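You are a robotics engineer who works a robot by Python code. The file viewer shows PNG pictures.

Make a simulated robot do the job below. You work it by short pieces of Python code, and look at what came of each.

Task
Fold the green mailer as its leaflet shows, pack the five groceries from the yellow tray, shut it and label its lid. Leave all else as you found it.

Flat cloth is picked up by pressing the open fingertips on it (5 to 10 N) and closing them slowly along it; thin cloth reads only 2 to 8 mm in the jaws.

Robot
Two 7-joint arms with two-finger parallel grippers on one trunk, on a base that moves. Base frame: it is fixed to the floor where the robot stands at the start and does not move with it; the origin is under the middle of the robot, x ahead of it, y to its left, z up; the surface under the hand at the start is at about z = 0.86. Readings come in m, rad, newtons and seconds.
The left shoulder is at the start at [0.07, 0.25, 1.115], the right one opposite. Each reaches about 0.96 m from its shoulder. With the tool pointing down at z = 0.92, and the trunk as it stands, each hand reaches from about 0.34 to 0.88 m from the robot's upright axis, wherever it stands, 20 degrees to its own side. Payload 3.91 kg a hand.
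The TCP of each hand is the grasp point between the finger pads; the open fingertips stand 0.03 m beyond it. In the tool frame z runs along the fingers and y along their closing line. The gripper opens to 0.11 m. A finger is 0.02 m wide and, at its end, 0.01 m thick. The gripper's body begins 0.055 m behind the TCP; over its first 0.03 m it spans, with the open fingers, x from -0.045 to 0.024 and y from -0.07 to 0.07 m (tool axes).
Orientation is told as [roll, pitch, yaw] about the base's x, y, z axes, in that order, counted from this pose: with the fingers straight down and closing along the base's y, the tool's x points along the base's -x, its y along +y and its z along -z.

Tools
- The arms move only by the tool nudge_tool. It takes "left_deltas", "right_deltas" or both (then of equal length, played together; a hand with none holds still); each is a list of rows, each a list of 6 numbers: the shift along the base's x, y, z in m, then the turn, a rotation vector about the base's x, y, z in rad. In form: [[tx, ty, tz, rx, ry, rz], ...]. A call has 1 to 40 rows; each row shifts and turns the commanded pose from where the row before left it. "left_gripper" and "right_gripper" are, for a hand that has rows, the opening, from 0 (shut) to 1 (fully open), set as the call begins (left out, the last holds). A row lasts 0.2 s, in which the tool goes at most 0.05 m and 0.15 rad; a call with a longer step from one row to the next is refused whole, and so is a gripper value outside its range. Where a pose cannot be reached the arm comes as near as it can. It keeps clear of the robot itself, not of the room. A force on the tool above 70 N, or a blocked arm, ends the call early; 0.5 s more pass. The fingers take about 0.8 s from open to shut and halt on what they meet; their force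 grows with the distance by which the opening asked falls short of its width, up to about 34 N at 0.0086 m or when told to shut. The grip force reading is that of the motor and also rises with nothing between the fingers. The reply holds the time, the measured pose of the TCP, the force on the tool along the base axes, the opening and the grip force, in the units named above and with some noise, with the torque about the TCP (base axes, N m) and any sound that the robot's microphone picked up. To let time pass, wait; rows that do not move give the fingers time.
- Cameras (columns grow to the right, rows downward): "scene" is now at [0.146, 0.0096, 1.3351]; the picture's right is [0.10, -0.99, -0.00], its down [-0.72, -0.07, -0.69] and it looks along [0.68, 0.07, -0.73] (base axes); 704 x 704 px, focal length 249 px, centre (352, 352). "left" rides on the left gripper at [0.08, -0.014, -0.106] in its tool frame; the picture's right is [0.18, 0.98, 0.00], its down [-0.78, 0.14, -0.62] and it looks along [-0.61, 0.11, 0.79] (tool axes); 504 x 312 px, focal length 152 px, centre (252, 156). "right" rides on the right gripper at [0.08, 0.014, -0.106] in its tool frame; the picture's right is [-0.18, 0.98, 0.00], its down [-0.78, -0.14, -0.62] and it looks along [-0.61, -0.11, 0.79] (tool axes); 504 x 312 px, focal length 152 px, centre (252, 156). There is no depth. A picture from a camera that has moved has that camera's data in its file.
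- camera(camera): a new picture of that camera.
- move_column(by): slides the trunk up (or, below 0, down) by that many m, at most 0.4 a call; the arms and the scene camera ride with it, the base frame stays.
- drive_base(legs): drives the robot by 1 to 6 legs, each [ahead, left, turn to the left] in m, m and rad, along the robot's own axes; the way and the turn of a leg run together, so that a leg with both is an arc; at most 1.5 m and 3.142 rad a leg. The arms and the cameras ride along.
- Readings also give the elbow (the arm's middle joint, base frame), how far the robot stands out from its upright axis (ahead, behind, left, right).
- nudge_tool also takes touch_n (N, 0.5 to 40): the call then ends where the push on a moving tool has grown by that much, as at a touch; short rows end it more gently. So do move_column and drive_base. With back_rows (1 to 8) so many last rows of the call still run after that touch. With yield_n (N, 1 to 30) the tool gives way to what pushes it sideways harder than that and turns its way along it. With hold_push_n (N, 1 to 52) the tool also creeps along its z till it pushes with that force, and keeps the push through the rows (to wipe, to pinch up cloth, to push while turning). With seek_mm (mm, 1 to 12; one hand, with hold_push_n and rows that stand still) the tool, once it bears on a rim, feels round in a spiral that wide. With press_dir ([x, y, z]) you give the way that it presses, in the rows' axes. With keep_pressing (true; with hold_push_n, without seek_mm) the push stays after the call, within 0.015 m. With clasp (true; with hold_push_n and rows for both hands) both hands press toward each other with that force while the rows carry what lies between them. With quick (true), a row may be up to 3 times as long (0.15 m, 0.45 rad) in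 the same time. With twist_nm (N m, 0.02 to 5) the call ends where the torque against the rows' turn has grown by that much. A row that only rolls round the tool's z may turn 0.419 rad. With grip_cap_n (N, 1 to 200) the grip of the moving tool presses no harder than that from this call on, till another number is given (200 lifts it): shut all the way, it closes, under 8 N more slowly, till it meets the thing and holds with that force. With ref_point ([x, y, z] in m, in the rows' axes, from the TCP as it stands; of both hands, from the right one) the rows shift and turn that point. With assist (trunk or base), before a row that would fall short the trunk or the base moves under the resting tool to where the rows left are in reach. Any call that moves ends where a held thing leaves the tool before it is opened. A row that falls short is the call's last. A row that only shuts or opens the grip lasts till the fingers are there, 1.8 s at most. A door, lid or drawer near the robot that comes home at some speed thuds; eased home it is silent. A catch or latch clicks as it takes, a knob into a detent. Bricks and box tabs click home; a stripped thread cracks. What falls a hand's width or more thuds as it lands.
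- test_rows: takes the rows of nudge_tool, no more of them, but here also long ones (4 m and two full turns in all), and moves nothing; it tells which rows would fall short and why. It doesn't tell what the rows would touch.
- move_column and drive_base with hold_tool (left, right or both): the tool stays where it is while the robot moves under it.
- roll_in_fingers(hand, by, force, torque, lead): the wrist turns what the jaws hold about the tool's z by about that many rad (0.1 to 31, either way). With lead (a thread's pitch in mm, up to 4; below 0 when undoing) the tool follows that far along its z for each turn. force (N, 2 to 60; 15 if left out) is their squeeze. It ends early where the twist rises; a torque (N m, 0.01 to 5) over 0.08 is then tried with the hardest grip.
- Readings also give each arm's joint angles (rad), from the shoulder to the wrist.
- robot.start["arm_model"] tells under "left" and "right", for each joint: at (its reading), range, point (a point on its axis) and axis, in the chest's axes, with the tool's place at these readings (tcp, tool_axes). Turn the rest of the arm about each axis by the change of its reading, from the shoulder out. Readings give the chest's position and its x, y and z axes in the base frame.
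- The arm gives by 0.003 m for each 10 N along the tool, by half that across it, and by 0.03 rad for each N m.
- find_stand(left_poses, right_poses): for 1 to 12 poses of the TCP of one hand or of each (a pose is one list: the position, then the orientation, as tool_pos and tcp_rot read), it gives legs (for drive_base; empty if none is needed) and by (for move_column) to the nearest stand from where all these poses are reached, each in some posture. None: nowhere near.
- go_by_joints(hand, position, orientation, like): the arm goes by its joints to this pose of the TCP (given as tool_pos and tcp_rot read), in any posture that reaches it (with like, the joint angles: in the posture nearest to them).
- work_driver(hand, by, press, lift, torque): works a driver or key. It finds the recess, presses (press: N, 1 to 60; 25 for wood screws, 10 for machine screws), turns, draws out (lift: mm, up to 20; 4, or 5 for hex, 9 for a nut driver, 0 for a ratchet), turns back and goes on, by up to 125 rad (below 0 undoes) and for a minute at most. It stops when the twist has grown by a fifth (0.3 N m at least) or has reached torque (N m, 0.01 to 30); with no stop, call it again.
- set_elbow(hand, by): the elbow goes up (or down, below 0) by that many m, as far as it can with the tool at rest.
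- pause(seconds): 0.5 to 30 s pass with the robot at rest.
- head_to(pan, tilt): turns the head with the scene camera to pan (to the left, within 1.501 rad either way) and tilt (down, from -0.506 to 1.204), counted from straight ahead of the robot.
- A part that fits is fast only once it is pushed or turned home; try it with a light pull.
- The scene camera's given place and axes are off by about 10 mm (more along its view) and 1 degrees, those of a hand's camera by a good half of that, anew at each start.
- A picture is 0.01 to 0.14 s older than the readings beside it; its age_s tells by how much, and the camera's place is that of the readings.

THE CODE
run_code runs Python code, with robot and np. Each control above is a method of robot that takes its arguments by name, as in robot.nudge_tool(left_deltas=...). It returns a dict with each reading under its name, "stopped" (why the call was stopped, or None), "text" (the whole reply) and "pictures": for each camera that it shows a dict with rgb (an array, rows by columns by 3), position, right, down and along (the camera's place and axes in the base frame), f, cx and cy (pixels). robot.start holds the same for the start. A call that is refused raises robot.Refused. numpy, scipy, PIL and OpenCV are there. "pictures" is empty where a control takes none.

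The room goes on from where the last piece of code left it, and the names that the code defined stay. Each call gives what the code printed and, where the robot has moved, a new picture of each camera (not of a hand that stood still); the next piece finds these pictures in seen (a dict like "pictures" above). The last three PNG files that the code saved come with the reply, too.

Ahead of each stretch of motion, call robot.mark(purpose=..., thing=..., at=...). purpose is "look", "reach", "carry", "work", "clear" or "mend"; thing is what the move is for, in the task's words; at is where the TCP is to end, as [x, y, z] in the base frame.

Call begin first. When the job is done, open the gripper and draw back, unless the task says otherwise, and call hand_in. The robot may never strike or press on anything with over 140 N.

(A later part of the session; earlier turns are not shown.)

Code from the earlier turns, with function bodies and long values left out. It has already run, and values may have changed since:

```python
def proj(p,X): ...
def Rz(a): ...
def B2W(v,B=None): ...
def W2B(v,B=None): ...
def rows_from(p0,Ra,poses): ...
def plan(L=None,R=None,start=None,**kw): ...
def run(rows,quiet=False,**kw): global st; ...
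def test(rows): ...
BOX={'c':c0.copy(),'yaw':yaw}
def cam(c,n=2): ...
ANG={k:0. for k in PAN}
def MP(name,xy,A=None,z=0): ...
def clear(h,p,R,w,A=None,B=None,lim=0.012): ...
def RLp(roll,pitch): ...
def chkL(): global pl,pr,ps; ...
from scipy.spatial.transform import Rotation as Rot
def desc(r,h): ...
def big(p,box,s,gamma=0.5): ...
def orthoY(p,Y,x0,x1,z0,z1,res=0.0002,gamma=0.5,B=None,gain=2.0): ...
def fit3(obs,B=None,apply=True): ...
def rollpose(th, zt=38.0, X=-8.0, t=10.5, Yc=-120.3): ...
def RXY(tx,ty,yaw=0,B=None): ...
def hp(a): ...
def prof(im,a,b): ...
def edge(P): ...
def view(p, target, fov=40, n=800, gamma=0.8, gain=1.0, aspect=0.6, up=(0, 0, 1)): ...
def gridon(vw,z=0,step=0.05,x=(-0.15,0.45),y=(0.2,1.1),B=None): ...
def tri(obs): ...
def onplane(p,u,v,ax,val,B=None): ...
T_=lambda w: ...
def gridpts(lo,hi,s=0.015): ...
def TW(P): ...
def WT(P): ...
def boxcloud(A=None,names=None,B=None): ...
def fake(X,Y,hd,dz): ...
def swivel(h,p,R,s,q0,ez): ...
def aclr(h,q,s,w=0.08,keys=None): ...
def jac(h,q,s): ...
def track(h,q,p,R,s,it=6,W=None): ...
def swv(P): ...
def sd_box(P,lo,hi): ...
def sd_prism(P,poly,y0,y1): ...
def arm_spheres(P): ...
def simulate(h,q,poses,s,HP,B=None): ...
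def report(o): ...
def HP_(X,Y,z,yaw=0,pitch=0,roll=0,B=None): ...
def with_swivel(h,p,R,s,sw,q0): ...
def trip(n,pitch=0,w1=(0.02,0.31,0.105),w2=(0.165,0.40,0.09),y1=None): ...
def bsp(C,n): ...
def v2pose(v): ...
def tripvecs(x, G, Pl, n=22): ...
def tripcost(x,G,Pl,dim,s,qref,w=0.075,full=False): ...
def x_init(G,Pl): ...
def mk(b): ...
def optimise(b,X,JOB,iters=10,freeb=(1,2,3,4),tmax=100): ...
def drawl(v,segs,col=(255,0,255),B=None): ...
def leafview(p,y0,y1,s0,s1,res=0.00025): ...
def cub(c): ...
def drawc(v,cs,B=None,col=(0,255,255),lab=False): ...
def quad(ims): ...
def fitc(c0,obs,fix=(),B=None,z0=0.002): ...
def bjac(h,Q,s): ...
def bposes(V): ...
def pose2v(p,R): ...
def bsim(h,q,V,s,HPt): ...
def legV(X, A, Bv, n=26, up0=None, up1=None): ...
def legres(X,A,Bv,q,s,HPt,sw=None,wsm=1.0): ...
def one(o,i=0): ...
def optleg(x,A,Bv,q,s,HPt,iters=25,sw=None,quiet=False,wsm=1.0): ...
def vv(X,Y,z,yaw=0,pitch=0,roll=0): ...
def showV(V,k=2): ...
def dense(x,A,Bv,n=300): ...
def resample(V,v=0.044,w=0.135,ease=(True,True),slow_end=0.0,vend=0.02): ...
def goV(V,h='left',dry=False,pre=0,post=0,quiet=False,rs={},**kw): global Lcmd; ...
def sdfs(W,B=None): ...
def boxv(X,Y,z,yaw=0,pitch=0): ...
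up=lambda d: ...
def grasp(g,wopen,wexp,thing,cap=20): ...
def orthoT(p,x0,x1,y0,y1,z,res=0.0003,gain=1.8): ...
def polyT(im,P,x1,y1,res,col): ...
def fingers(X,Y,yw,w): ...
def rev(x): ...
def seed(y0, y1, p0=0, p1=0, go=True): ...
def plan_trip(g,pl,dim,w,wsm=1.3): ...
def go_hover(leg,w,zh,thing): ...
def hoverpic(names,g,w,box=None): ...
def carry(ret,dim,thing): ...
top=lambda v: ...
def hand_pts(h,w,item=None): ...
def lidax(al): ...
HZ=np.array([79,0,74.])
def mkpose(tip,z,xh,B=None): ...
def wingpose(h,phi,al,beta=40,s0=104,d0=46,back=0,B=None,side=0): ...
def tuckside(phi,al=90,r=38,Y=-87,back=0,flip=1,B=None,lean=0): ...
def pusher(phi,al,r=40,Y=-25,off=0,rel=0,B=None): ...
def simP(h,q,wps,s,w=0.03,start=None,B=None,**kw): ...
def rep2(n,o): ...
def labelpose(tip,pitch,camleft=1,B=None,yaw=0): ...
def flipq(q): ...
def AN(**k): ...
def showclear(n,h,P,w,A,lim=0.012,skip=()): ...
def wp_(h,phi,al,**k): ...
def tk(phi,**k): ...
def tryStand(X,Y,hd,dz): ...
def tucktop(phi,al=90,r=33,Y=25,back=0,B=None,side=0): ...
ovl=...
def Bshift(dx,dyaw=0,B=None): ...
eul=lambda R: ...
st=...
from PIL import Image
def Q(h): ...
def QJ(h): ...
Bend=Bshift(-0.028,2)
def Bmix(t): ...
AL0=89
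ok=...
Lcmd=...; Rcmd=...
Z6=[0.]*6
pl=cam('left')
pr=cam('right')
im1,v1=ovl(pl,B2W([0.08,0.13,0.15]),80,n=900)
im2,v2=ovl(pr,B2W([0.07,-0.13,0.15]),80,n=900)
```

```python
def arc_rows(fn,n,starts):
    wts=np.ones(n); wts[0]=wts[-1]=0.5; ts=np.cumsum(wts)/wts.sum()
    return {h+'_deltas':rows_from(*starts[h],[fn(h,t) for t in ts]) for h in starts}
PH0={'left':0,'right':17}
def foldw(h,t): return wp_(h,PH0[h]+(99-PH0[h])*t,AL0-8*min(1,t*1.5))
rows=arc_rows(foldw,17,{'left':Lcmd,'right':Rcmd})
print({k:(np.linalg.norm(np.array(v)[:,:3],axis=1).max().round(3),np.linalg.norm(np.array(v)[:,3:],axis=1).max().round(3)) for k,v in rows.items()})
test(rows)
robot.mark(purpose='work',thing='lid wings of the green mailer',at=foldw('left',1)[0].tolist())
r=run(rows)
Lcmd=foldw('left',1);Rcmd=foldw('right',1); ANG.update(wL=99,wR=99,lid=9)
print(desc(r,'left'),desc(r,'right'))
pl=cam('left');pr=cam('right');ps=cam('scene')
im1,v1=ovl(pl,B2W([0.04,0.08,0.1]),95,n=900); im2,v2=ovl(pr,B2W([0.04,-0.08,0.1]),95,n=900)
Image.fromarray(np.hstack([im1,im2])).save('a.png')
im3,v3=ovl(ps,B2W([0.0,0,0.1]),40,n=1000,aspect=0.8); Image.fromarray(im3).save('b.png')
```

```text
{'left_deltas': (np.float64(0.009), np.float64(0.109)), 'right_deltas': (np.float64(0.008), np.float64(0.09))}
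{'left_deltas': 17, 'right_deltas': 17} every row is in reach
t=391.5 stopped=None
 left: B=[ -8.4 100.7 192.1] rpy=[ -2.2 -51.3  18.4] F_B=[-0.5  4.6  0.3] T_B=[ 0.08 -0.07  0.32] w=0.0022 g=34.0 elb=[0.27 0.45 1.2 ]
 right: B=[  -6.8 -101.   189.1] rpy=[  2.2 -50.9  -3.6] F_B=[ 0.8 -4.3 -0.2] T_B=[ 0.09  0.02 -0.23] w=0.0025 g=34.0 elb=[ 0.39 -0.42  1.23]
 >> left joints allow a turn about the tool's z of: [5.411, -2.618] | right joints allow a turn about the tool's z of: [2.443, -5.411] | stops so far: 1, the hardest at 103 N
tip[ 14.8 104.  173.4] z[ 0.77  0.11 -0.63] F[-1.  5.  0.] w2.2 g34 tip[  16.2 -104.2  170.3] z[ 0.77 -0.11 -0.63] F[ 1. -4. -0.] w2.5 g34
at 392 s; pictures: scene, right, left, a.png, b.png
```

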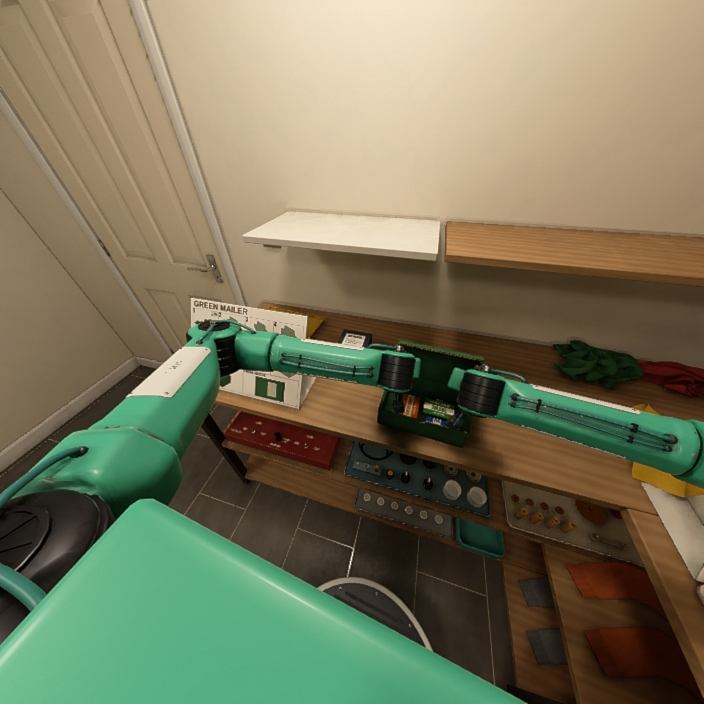

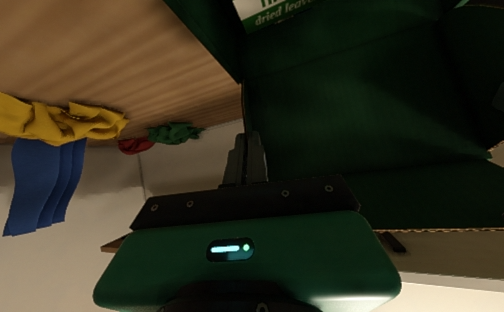

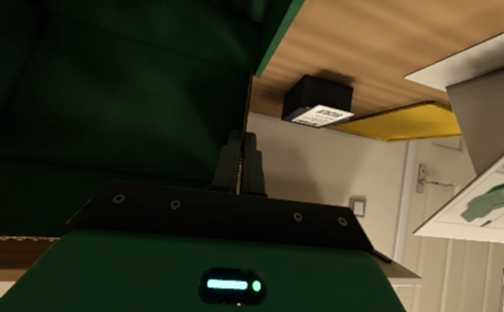

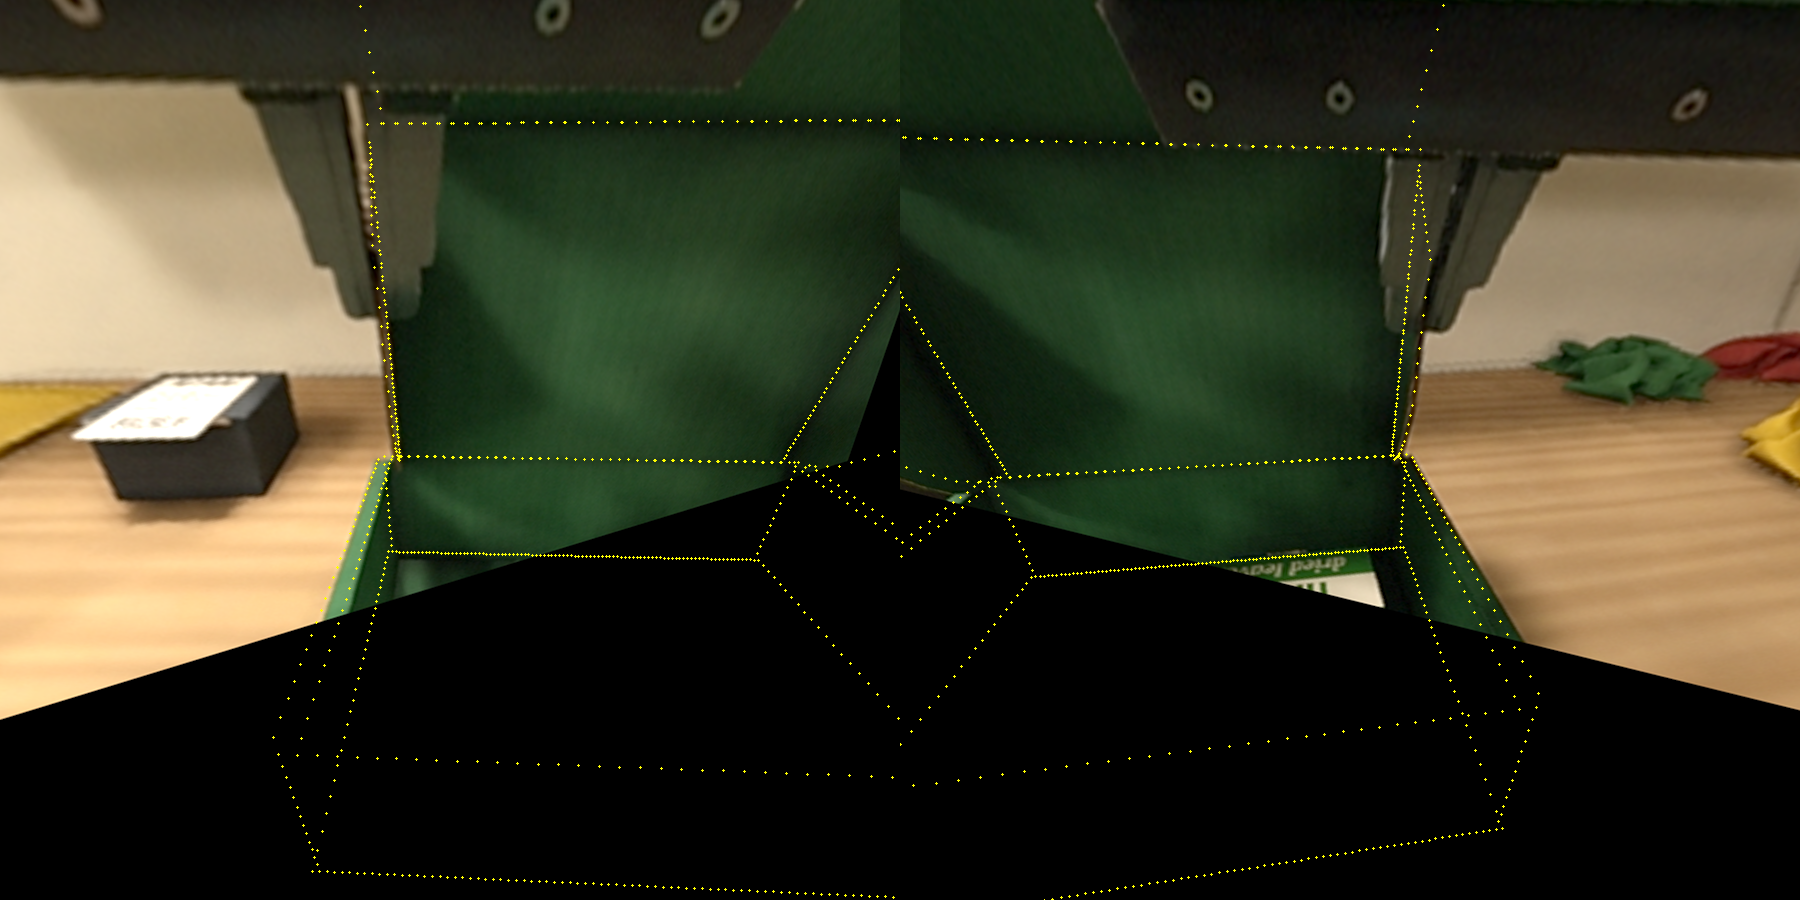

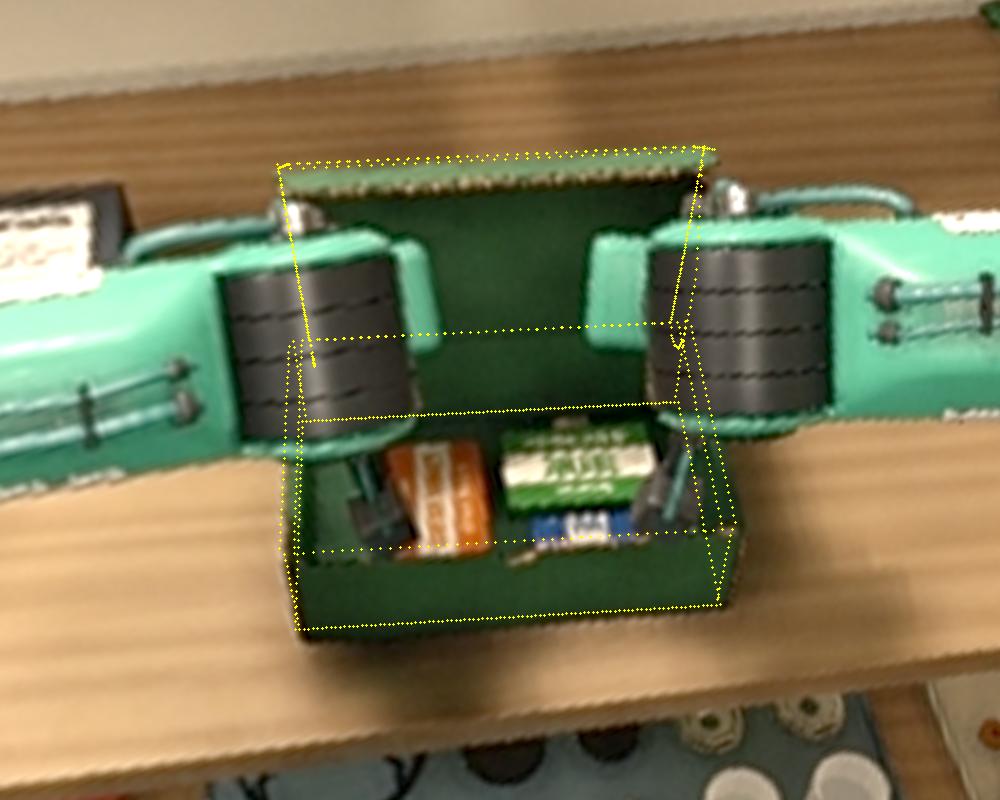

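```python
pl=cam('left',4);pr=cam('right',4)
v1=view(pl,B2W([0.05,0.112,0.09]),36,900,gain=3,aspect=1,gamma=0.6); v2=view(pr,B2W([0.05,-0.112,0.09]),36,900,gain=3,aspect=1,gamma=0.6)
im1,_=ovl(pl,B2W([0.05,0.112,0.09]),36,n=900,gain=3); im2,_=ovl(pr,B2W([0.05,-0.112,0.09]),36,n=900,gain=3)
Image.fromarray(np.vstack([np.hstack([v1['rgb'],v2['rgb']]),np.hstack([im1,im2])])).save('a.png')
```

```text
at 392 s; pictures: a.png
```

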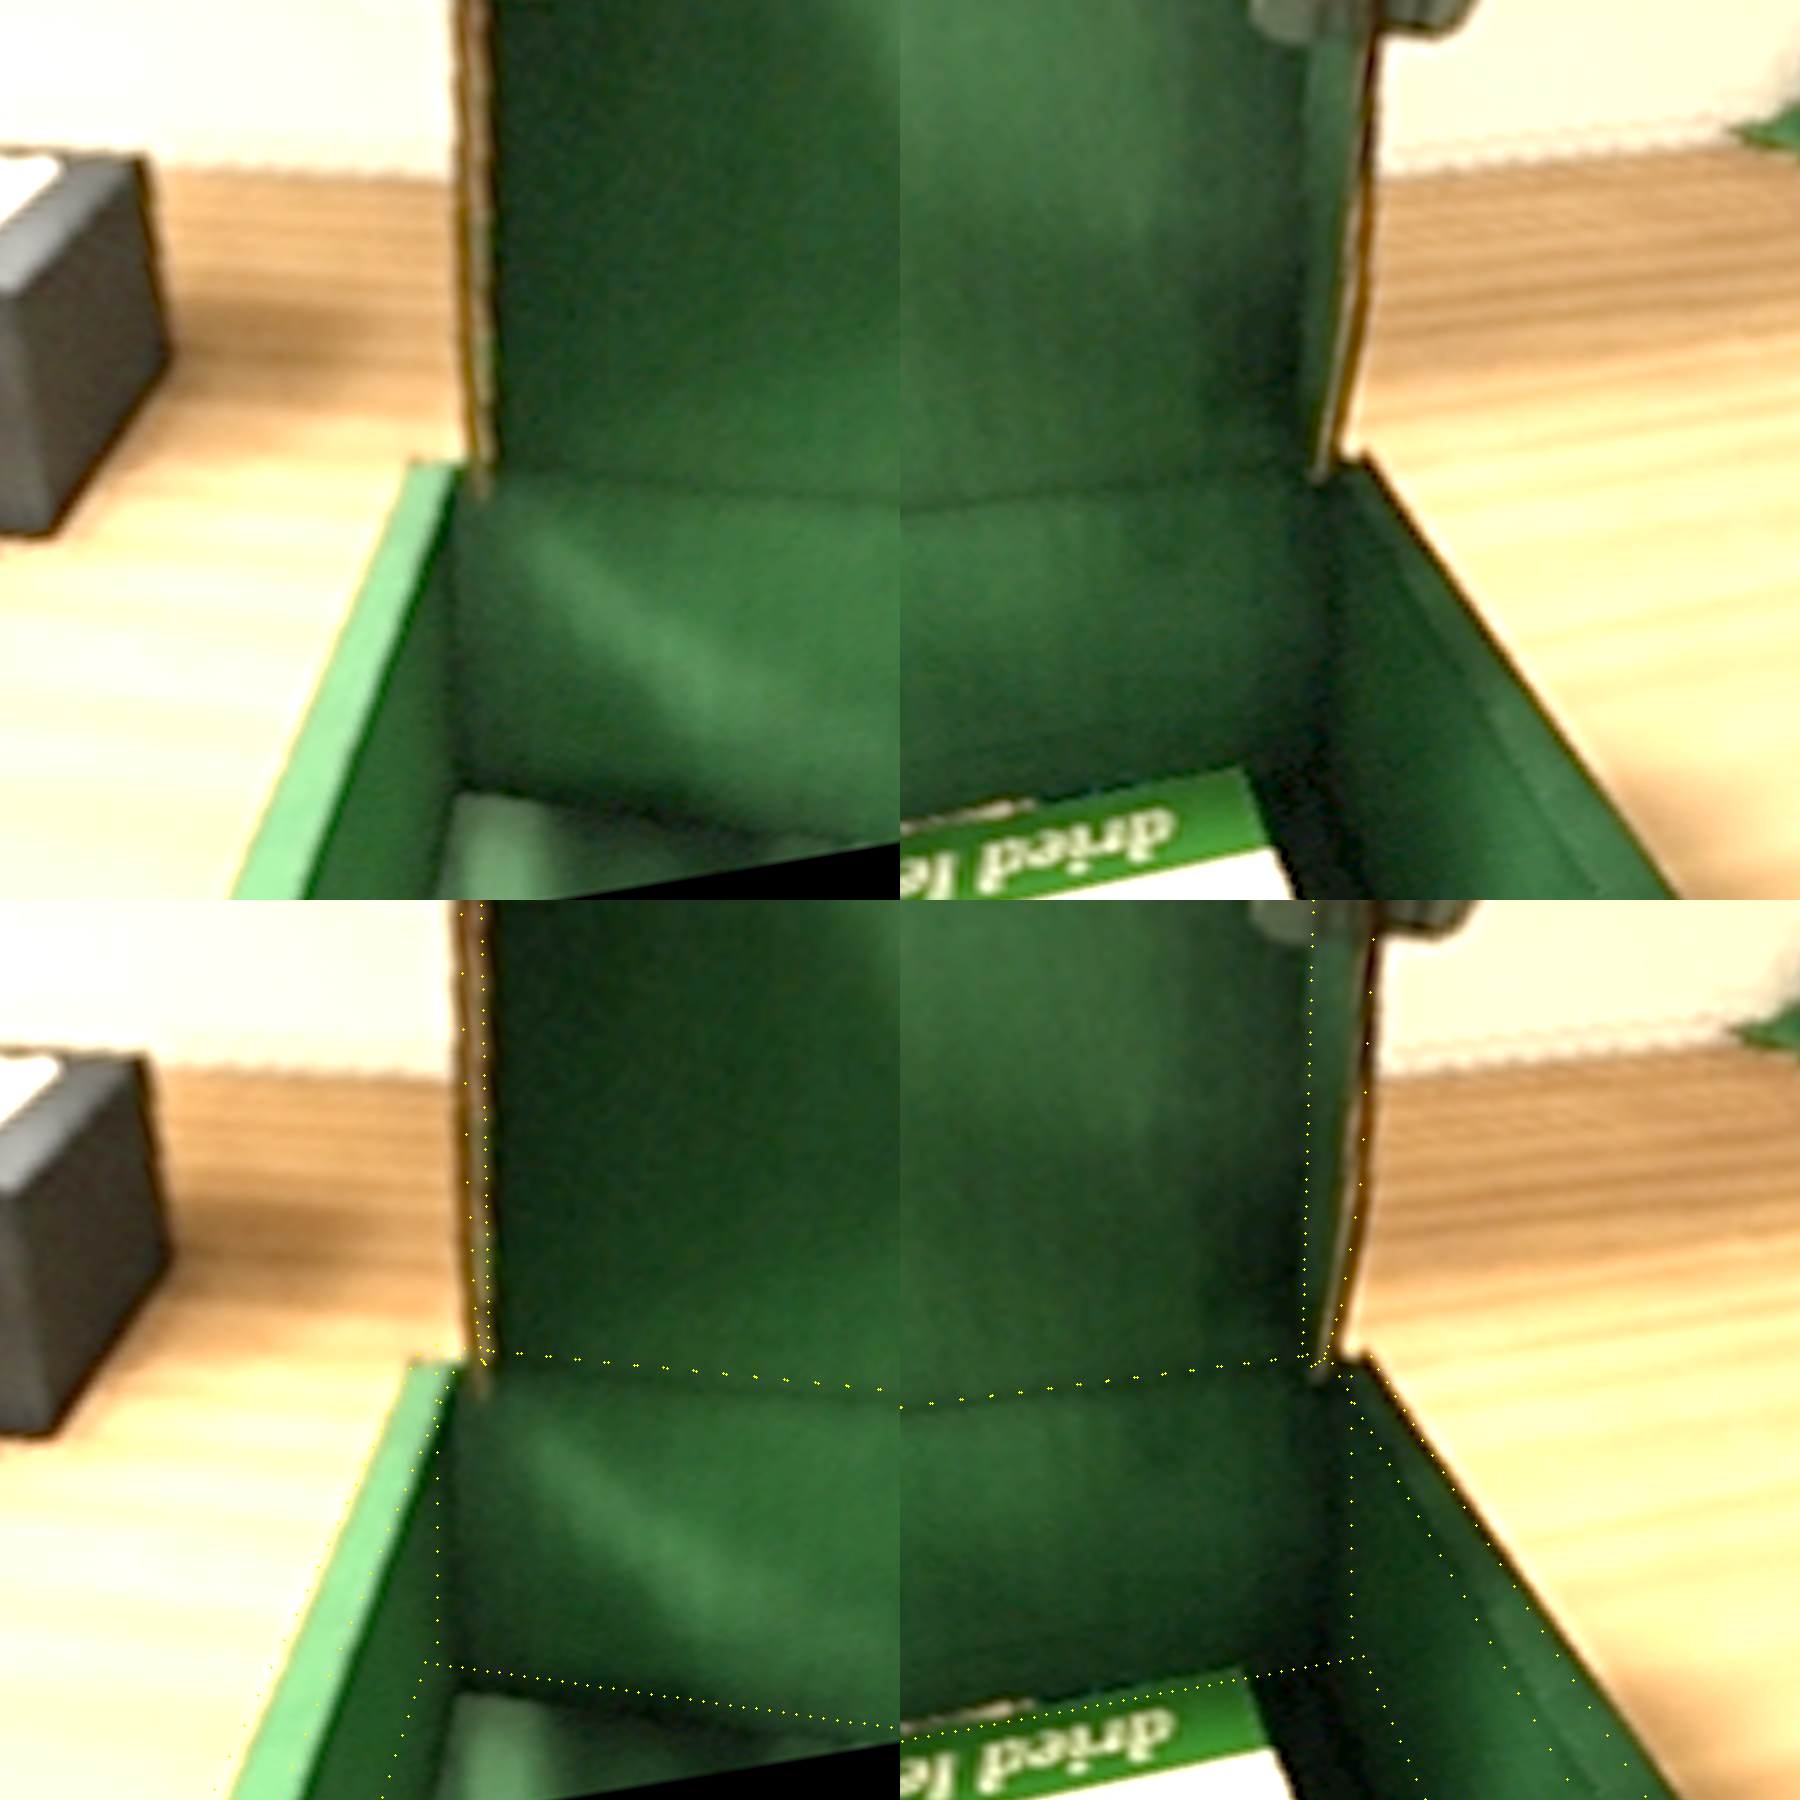

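```python
ps=cam('scene',4)
v3=view(ps,B2W([0.0,0,0.1]),36,1600,gain=2.2,aspect=0.85,gamma=0.6); Image.fromarray(v3['rgb']).save('a.png')
print(W2B(pl['position'])*1000,W2B(pr['position'])*1000,W2B(ps['position'])*1000)
a=(np.asarray(pl['rgb'])/255.);b=(np.asarray(pr['rgb'])/255.)
im=np.vstack([a,b]); im=(255*np.clip(im*3,0,1)**0.6).astype(np.uint8)
Image.fromarray(im).resize((1512,1872),Image.BICUBIC).save('b.png')
```

```text
[-133.6104   74.3655  193.0048] [-144.2407  -58.1364  194.7667] [-510.9709   35.0186  675.2351]
at 392 s; pictures: a.png, b.png
```

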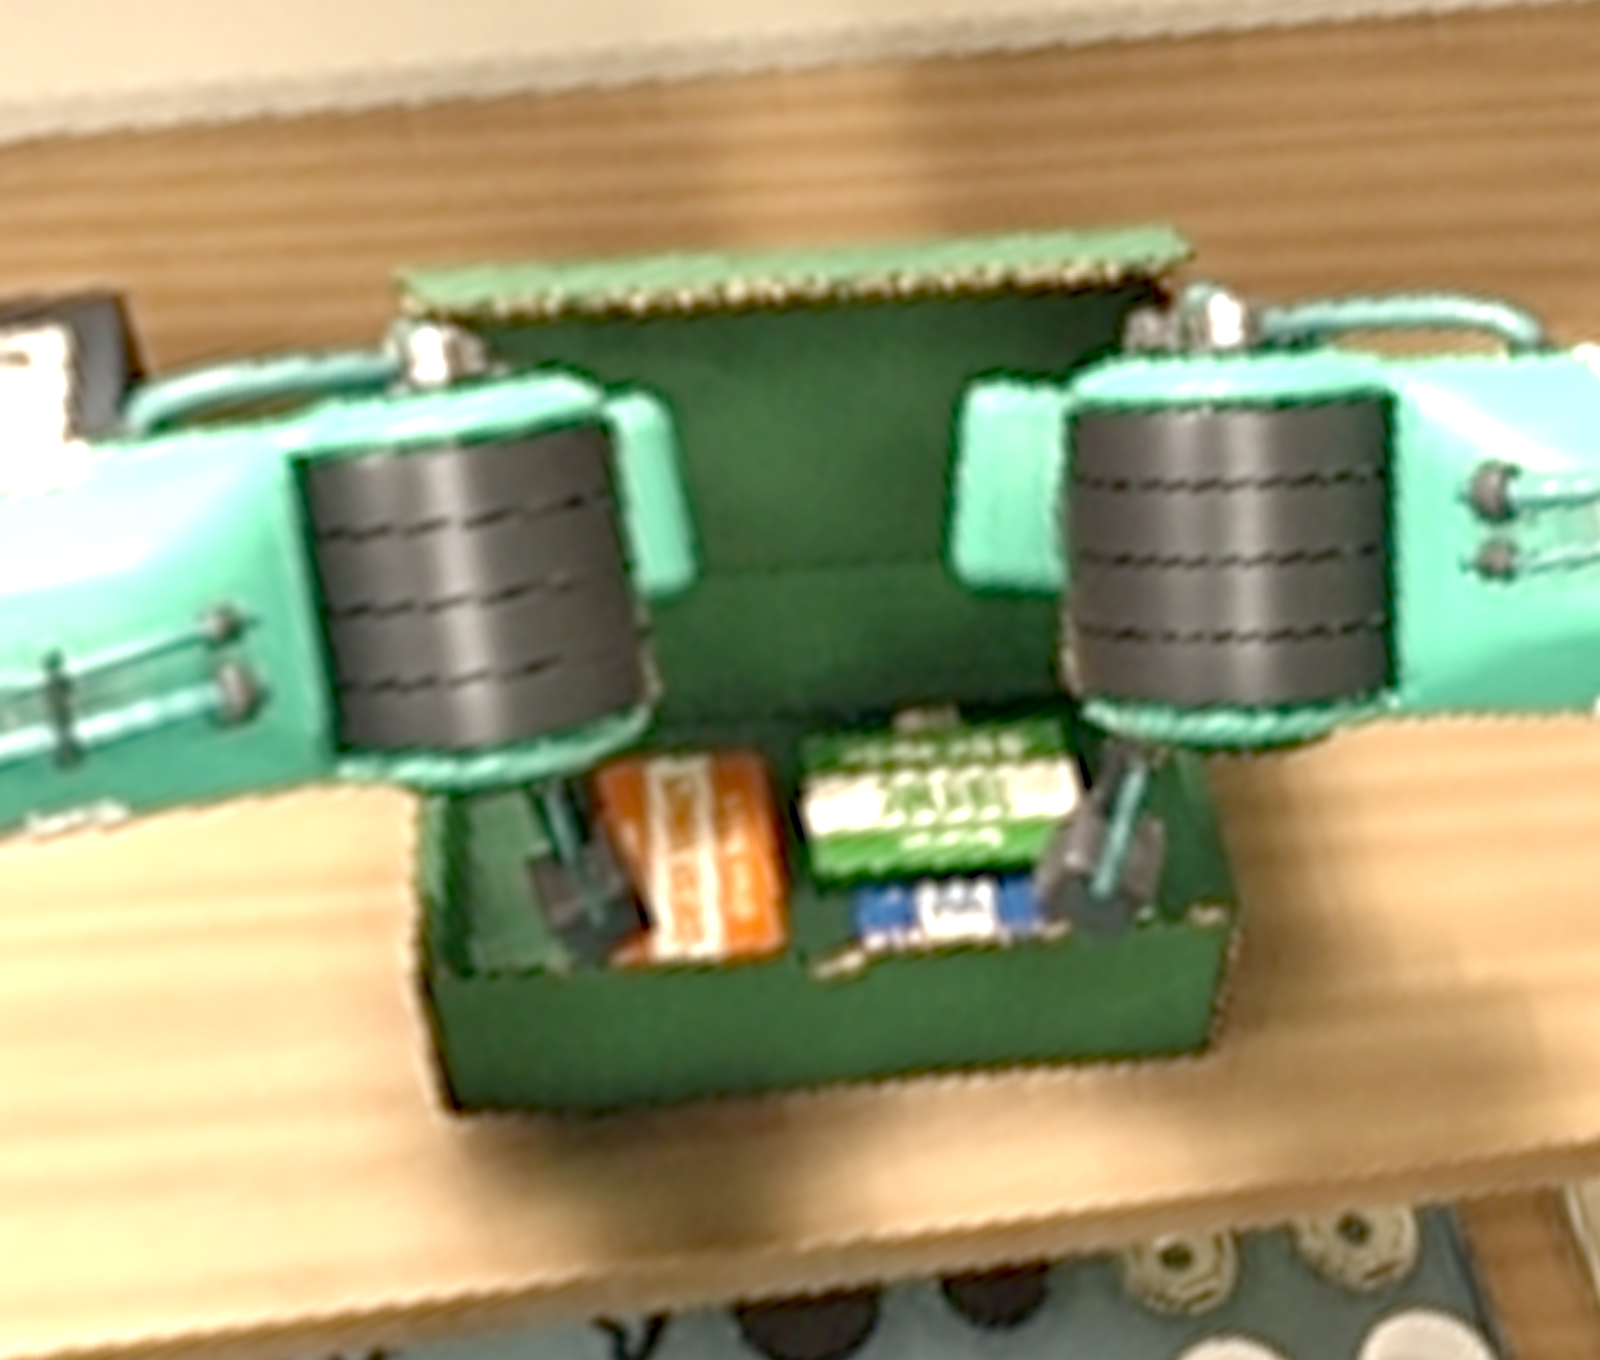

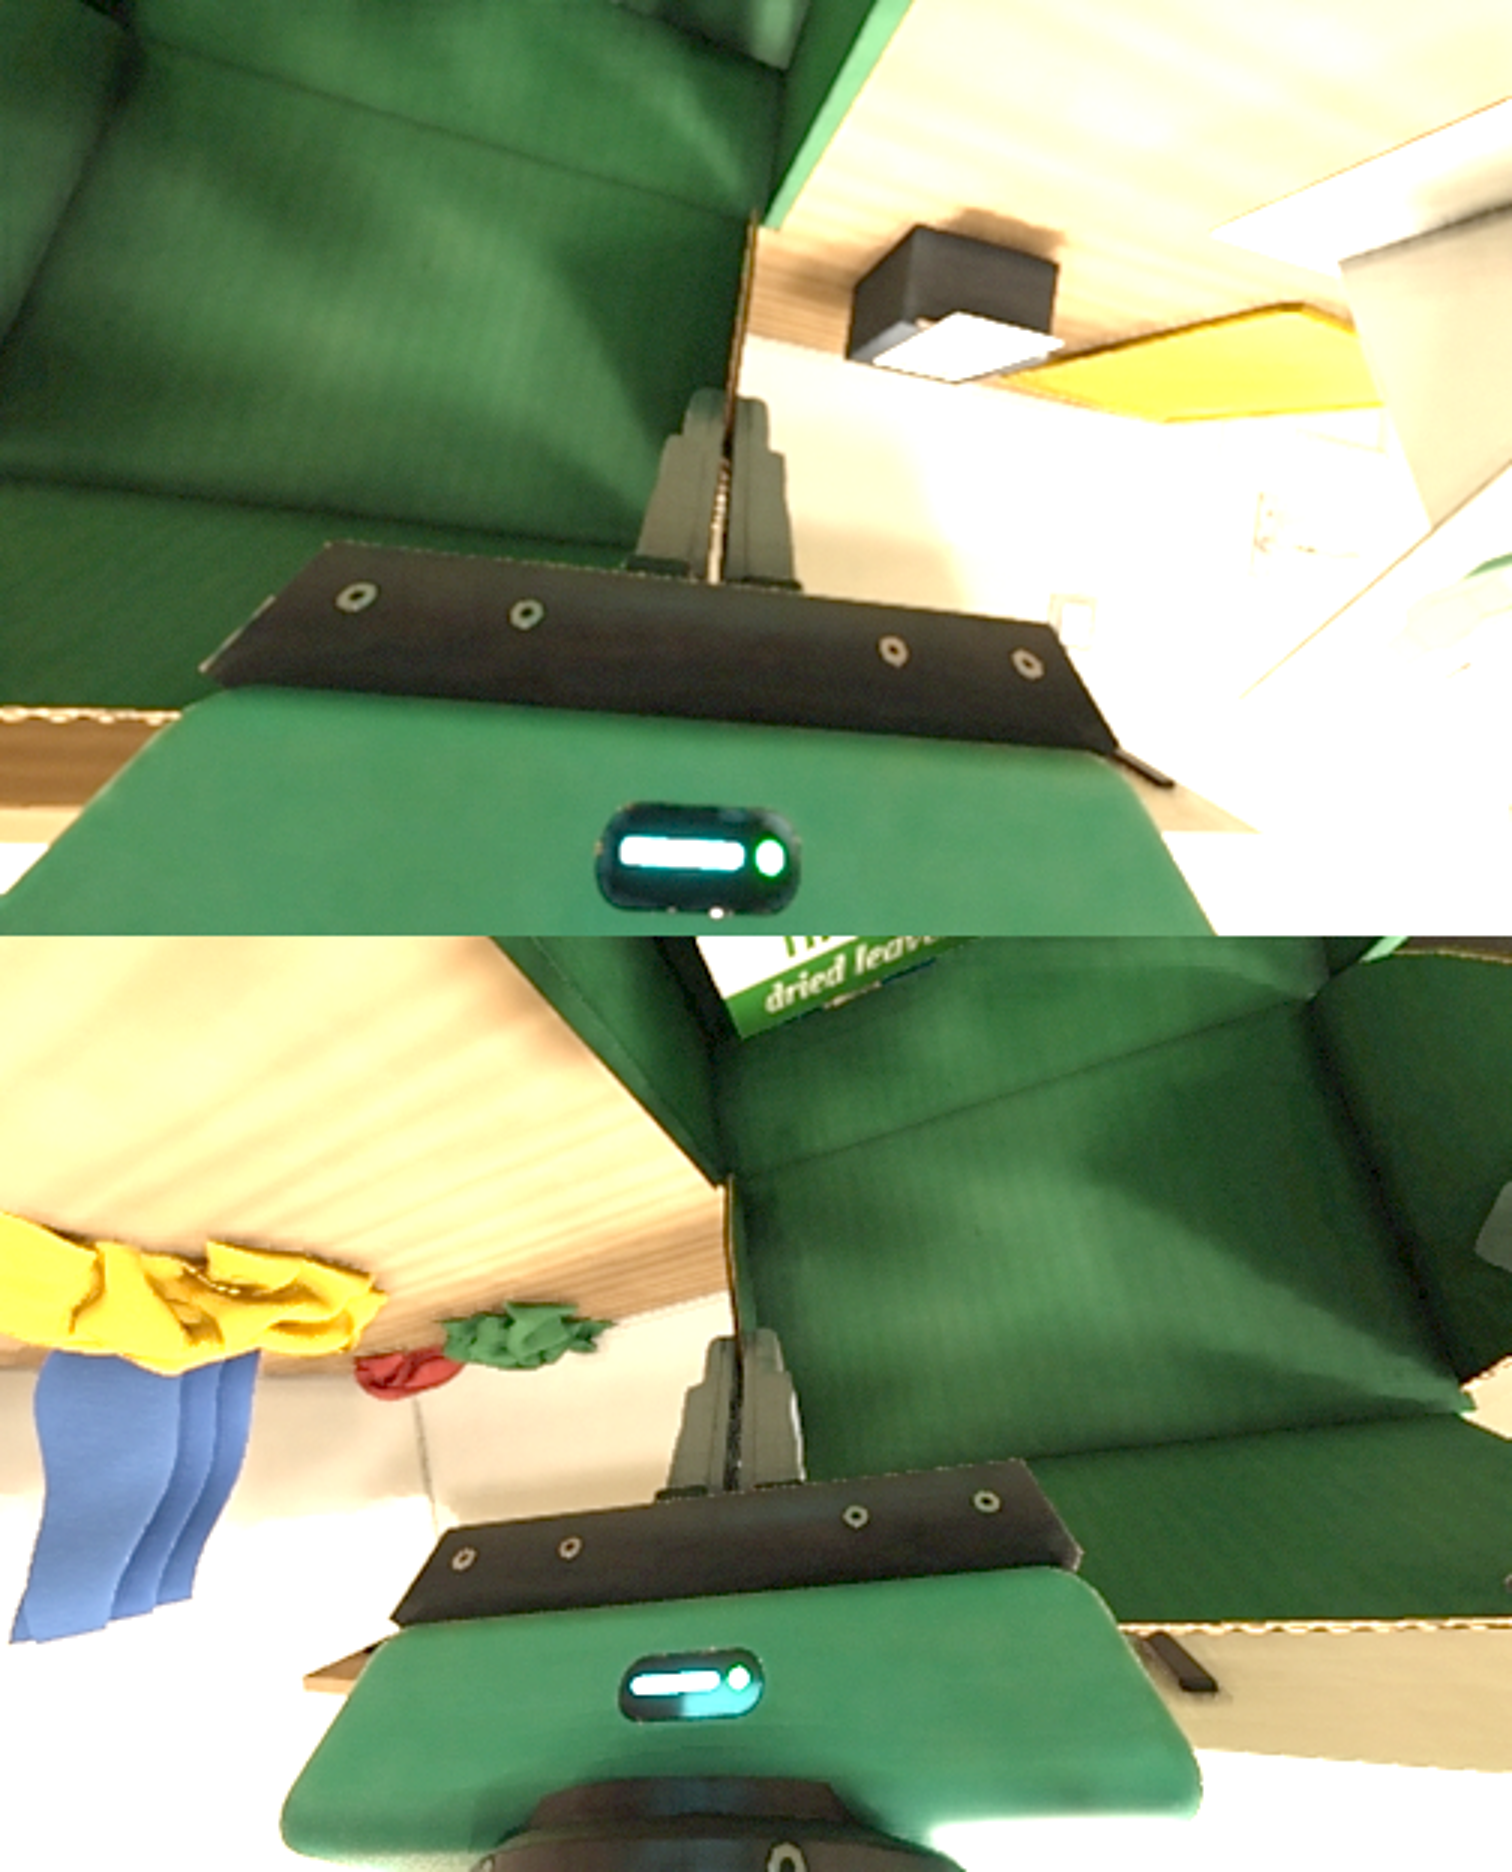

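```python
def T3(obs): 
    X=tri(obs); print((W2B(X)*1000).round(1),[ (proj(p,X)-[u,v]).round(1) for p,u,v in obs]); return X
T3([(pl,750/3,217/3),(pr,1305/3,(997-936)/3)])   # left hinge end
T3([(pl,135/3,38/3),(pr,738/3,(1177-936)/3)])   # right hinge end
print('hinge on z=74',onplane(pl,750/3,217/3,2,.074,BOX)*1000,onplane(pl,135/3,38/3,2,.074,BOX)*1000,onplane(pr,1305/3,61/3,2,.074,BOX)*1000,onplane(pr,738/3,241/3,2,.074,BOX)*1000)
print('floor corner',onplane(pl,783/3,70/3,2,.002,BOX)*1000)
print('scene front',[(onplane(v3,u,v,2,z,BOX)*1000).round(1) for u,v,z in((447,1113,0),(1207,1055,0),(418,972,.074),(1242,912,.074))])
print('scene hinge',(onplane(v3,820,566,2,.074,BOX)*1000).round(1))
T3([(v3,400,274),(pr,1475/3,(1412-936)/3)])  # lid far left corner
print(MP('lid',(308,111))*1000)
T3([(v3,800,300),(pr,1400/3,(1622-936)/3)])
print(MP('tuck',(375,0))*1000)
```

```text
[ 66.3 107.9  77.1] [array([-0.2,  0.8]), array([ 0.3, -1.2])]
[  73.3 -108.7   76. ] [array([-0.5, -2. ]), array([0.3, 1.1])]
hinge on z=74 [ 69.585  108.5887  74.    ] [  80.1472 -114.0567   74.    ] [ 74.0021 113.5315  74.    ] [  73.7217 -108.942    74.    ]
floor corner [ 70.0375 112.8376   2.    ]
scene front [array([-87.1, 118.3,   0. ]), array([ -82.1, -126.3,    0. ]), array([-84.5, 119. ,  74. ]), array([ -79.5, -128.2,   74. ])]
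scene hinge [ 74.6 -11.9  74. ]
[ 48.2 111.2 228. ] [array([-0.8,  1. ]), array([-0.6,  0.2])]
[ 56.7353 111.     227.2946]
[-23.9  14.1 259.7] [array([-48.1,  39.9]), array([-34.6,   9.2])]
[  2.8769   0.     267.1478]
at 392 s; pictures: none, as the robot has not moved
```

```python
BOX['c']=BOX['c']+Rz(BOX['yaw'])@[-0.0057,-0.001,0]
B0=dict(BOX); C0={'left':Lcmd,'right':Rcmd}
def about_hinge(P,dal,Ba,Bb):
    # turn pose about the lid hinge by dal (deg, closing positive), then carry from box pose Ba to Bb
    p=W2B(P[0],Ba); R=Rz(-Ba['yaw'])@P[1]; M=Rot.from_rotvec([0,-np.radians(dal),0]).as_matrix()
    p=HZ/1000+M@(p-HZ/1000); return B2W(p,Bb),Rz(Bb['yaw'])@M@R
def table_clear(h,P,w=0.003):
    W=WT(hand_pts(h,w)@P[1].T+P[0]); return sd_box(W,(-0.174,-0.9,-0.035),(0.43,0.9,-0.001)).min()
for DX,DY,AE in((-0.020,2,36),(-0.020,0,36),(-0.015,2,36),(-0.024,3,35)):
    def lower(h,t): 
        return about_hinge(C0[h],(81-AE)*t,B0,Bshift(DX*min(1,t*1.3),DY*min(1,t*1.3),B0))
    print(DX,DY,AE)
    for h in C0:
        Be=Bshift(DX,DY,B0)
        print('  ',h,'table',[round(table_clear(h,lower(h,t))*1000) for t in (0.5,0.7,0.85,1)],{k:v for k,v in clear(h,*lower(h,1),0.018,A=AN(lid=90-AE),B=Be,lim=0.014).items() if ':w' not in k})
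        o=simulate(h,QJ(h),[lower(h,t) for t in np.linspace(0,1,10)],st,hand_pts(h,0.003)); print('     lim',o['lim'].min().round(2),o['q'][-1].round(2))
```

```text
-0.02 2 36
   left table [84, 55, 36, 24] {'F+:F': 11, 'body:tuck': 8, 'F+:eFL': 12, 'F+:sL': 9, 'f+:pL': 14, 'F+:pL': 10, 'F+:iL': 11}
     lim 0.24 [ 1.    0.47 -1.93  1.82 -0.73 -1.76  2.09]
   right table [88, 59, 40, 29] {'F-:F': 11, 'body:tuck': 9, 'F-:eFR': 12, 'F-:sR': 10, 'f-:pR': 14, 'F-:pR': 10, 'F-:iR': 11}
     lim 0.27 [ 1.08  0.45 -2.03  1.81 -0.69 -1.74  2.17]
-0.02 0 36
   left table [83, 53, 33, 22] {'F+:F': 11, 'body:tuck': 8, 'F+:eFL': 12, 'F+:sL': 9, 'f+:pL': 14, 'F+:pL': 10, 'F+:iL': 11}
     lim 0.29 [ 0.99  0.49 -1.92  1.82 -0.76 -1.71  2.09]
   right table [88, 60, 42, 30] {'F-:F': 11, 'body:tuck': 9, 'F-:eFR': 12, 'F-:sR': 10, 'f-:pR': 14, 'F-:pR': 10, 'F-:iR': 11}
     lim 0.22 [ 1.09  0.42 -2.04  1.81 -0.66 -1.79  2.16]
-0.015 2 36
   left table [83, 51, 32, 19] {'F+:F': 11, 'body:tuck': 8, 'F+:eFL': 12, 'F+:sL': 9, 'f+:pL': 14, 'F+:pL': 10, 'F+:iL': 11}
     lim 0.26 [ 1.    0.47 -1.92  1.81 -0.73 -1.75  2.09]
   right table [86, 56, 36, 24] {'F-:F': 11, 'body:tuck': 9, 'F-:eFR': 12, 'F-:sR': 10, 'f-:pR': 14, 'F-:pR': 10, 'F-:iR': 11}
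     lim 0.28 [ 1.09  0.44 -2.03  1.8  -0.68 -1.73  2.17]
-0.024 3 35
   left table [84, 56, 39, 28] {'F+:F': 8, 'F-:F': 12, 'body:tuck': 8, 'F+:eFL': 10, 'f+:sL': 12, 'F+:sL': 7, 'f+:pL': 11, 'F+:pL': 7, 'f+:iL': 12, 'F+:iL': 8}
     lim 0.2 [ 0.99  0.45 -1.94  1.81 -0.74 -1.8   2.09]
   right table [87, 59, 42, 31] {'F+:F': 12, 'F-:F': 8, 'body:tuck': 9, 'F-:eFR': 9, 'f-:sR': 12, 'F-:sR': 7, 'f-:pR': 11, 'F-:pR': 7, 'f-:iR': 12, 'F-:iR': 8}
     lim 0.28 [ 1.08  0.45 -2.04  1.81 -0.72 -1.73  2.18]
at 392 s; pictures: none, as the robot has not moved
```

```python
DX,DY,AE=-0.020,2,36
def lower(h,t): return about_hinge(C0[h],(81-AE)*t,B0,Bshift(DX*min(1,t*1.3),DY*min(1,t*1.3),B0))
rows=arc_rows(lower,13,{'left':Lcmd,'right':Rcmd}); test(rows)
robot.mark(purpose='work',thing='lid of the green mailer',at=lower('left',1)[0].tolist())
r=run(rows)
Lcmd=lower('left',1);Rcmd=lower('right',1); BOX.update(Bshift(DX,DY,B0)); ANG.update(lid=90-AE)
print(desc(r,'left'),desc(r,'right'))
pl=cam('left');pr=cam('right');ps=cam('scene')
im1,v1=ovl(pl,B2W([-0.04,0.06,0.08]),110,n=900,gain=2); im2,v2=ovl(pr,B2W([-0.04,-0.06,0.08]),110,n=900,gain=2)
Image.fromarray(np.hstack([im1,im2])).save('a.png')
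im3,v3=ovl(ps,B2W([0.0,0,0.1]),40,n=1200,aspect=0.8); Image.fromarray(im3).save('b.png')
```

```text
{'left_deltas': 13, 'right_deltas': 13} every row is in reach
t=394.6 stopped=None
 left: B=[-84.8  98.  100.4] rpy=[-125.9  -80.5  141. ] F_B=[0.4 5.6 4.4] T_B=[-0.08  0.04  0.19] w=0.0022 g=33.8 elb=[0.24 0.41 1.11]
 right: B=[ -77.9 -104.3   98.4] rpy=[ 126.1  -81.  -122.4] F_B=[ 0.1 -4.2  0.5] T_B=[ 0.13  0.14 -0.34] w=0.0025 g=34.6 elb=[ 0.36 -0.4   1.12]
 >> left joints allow a turn about the tool's z of: [5.585, -1.047] | right joints allow a turn about the tool's z of: [1.047, -5.585] | stops so far: 1, the hardest at 103 N
tip[-31.6 105.1 103.3] z[0.99 0.11 0.1 ] F[1. 6. 4.] w2.2 g34 tip[ -31.9 -103.7  101.2] z[ 0.99 -0.1   0.09] F[-0. -4.  0.] w2.5 g35
at 395 s; pictures: scene, right, left, a.png, b.png
```

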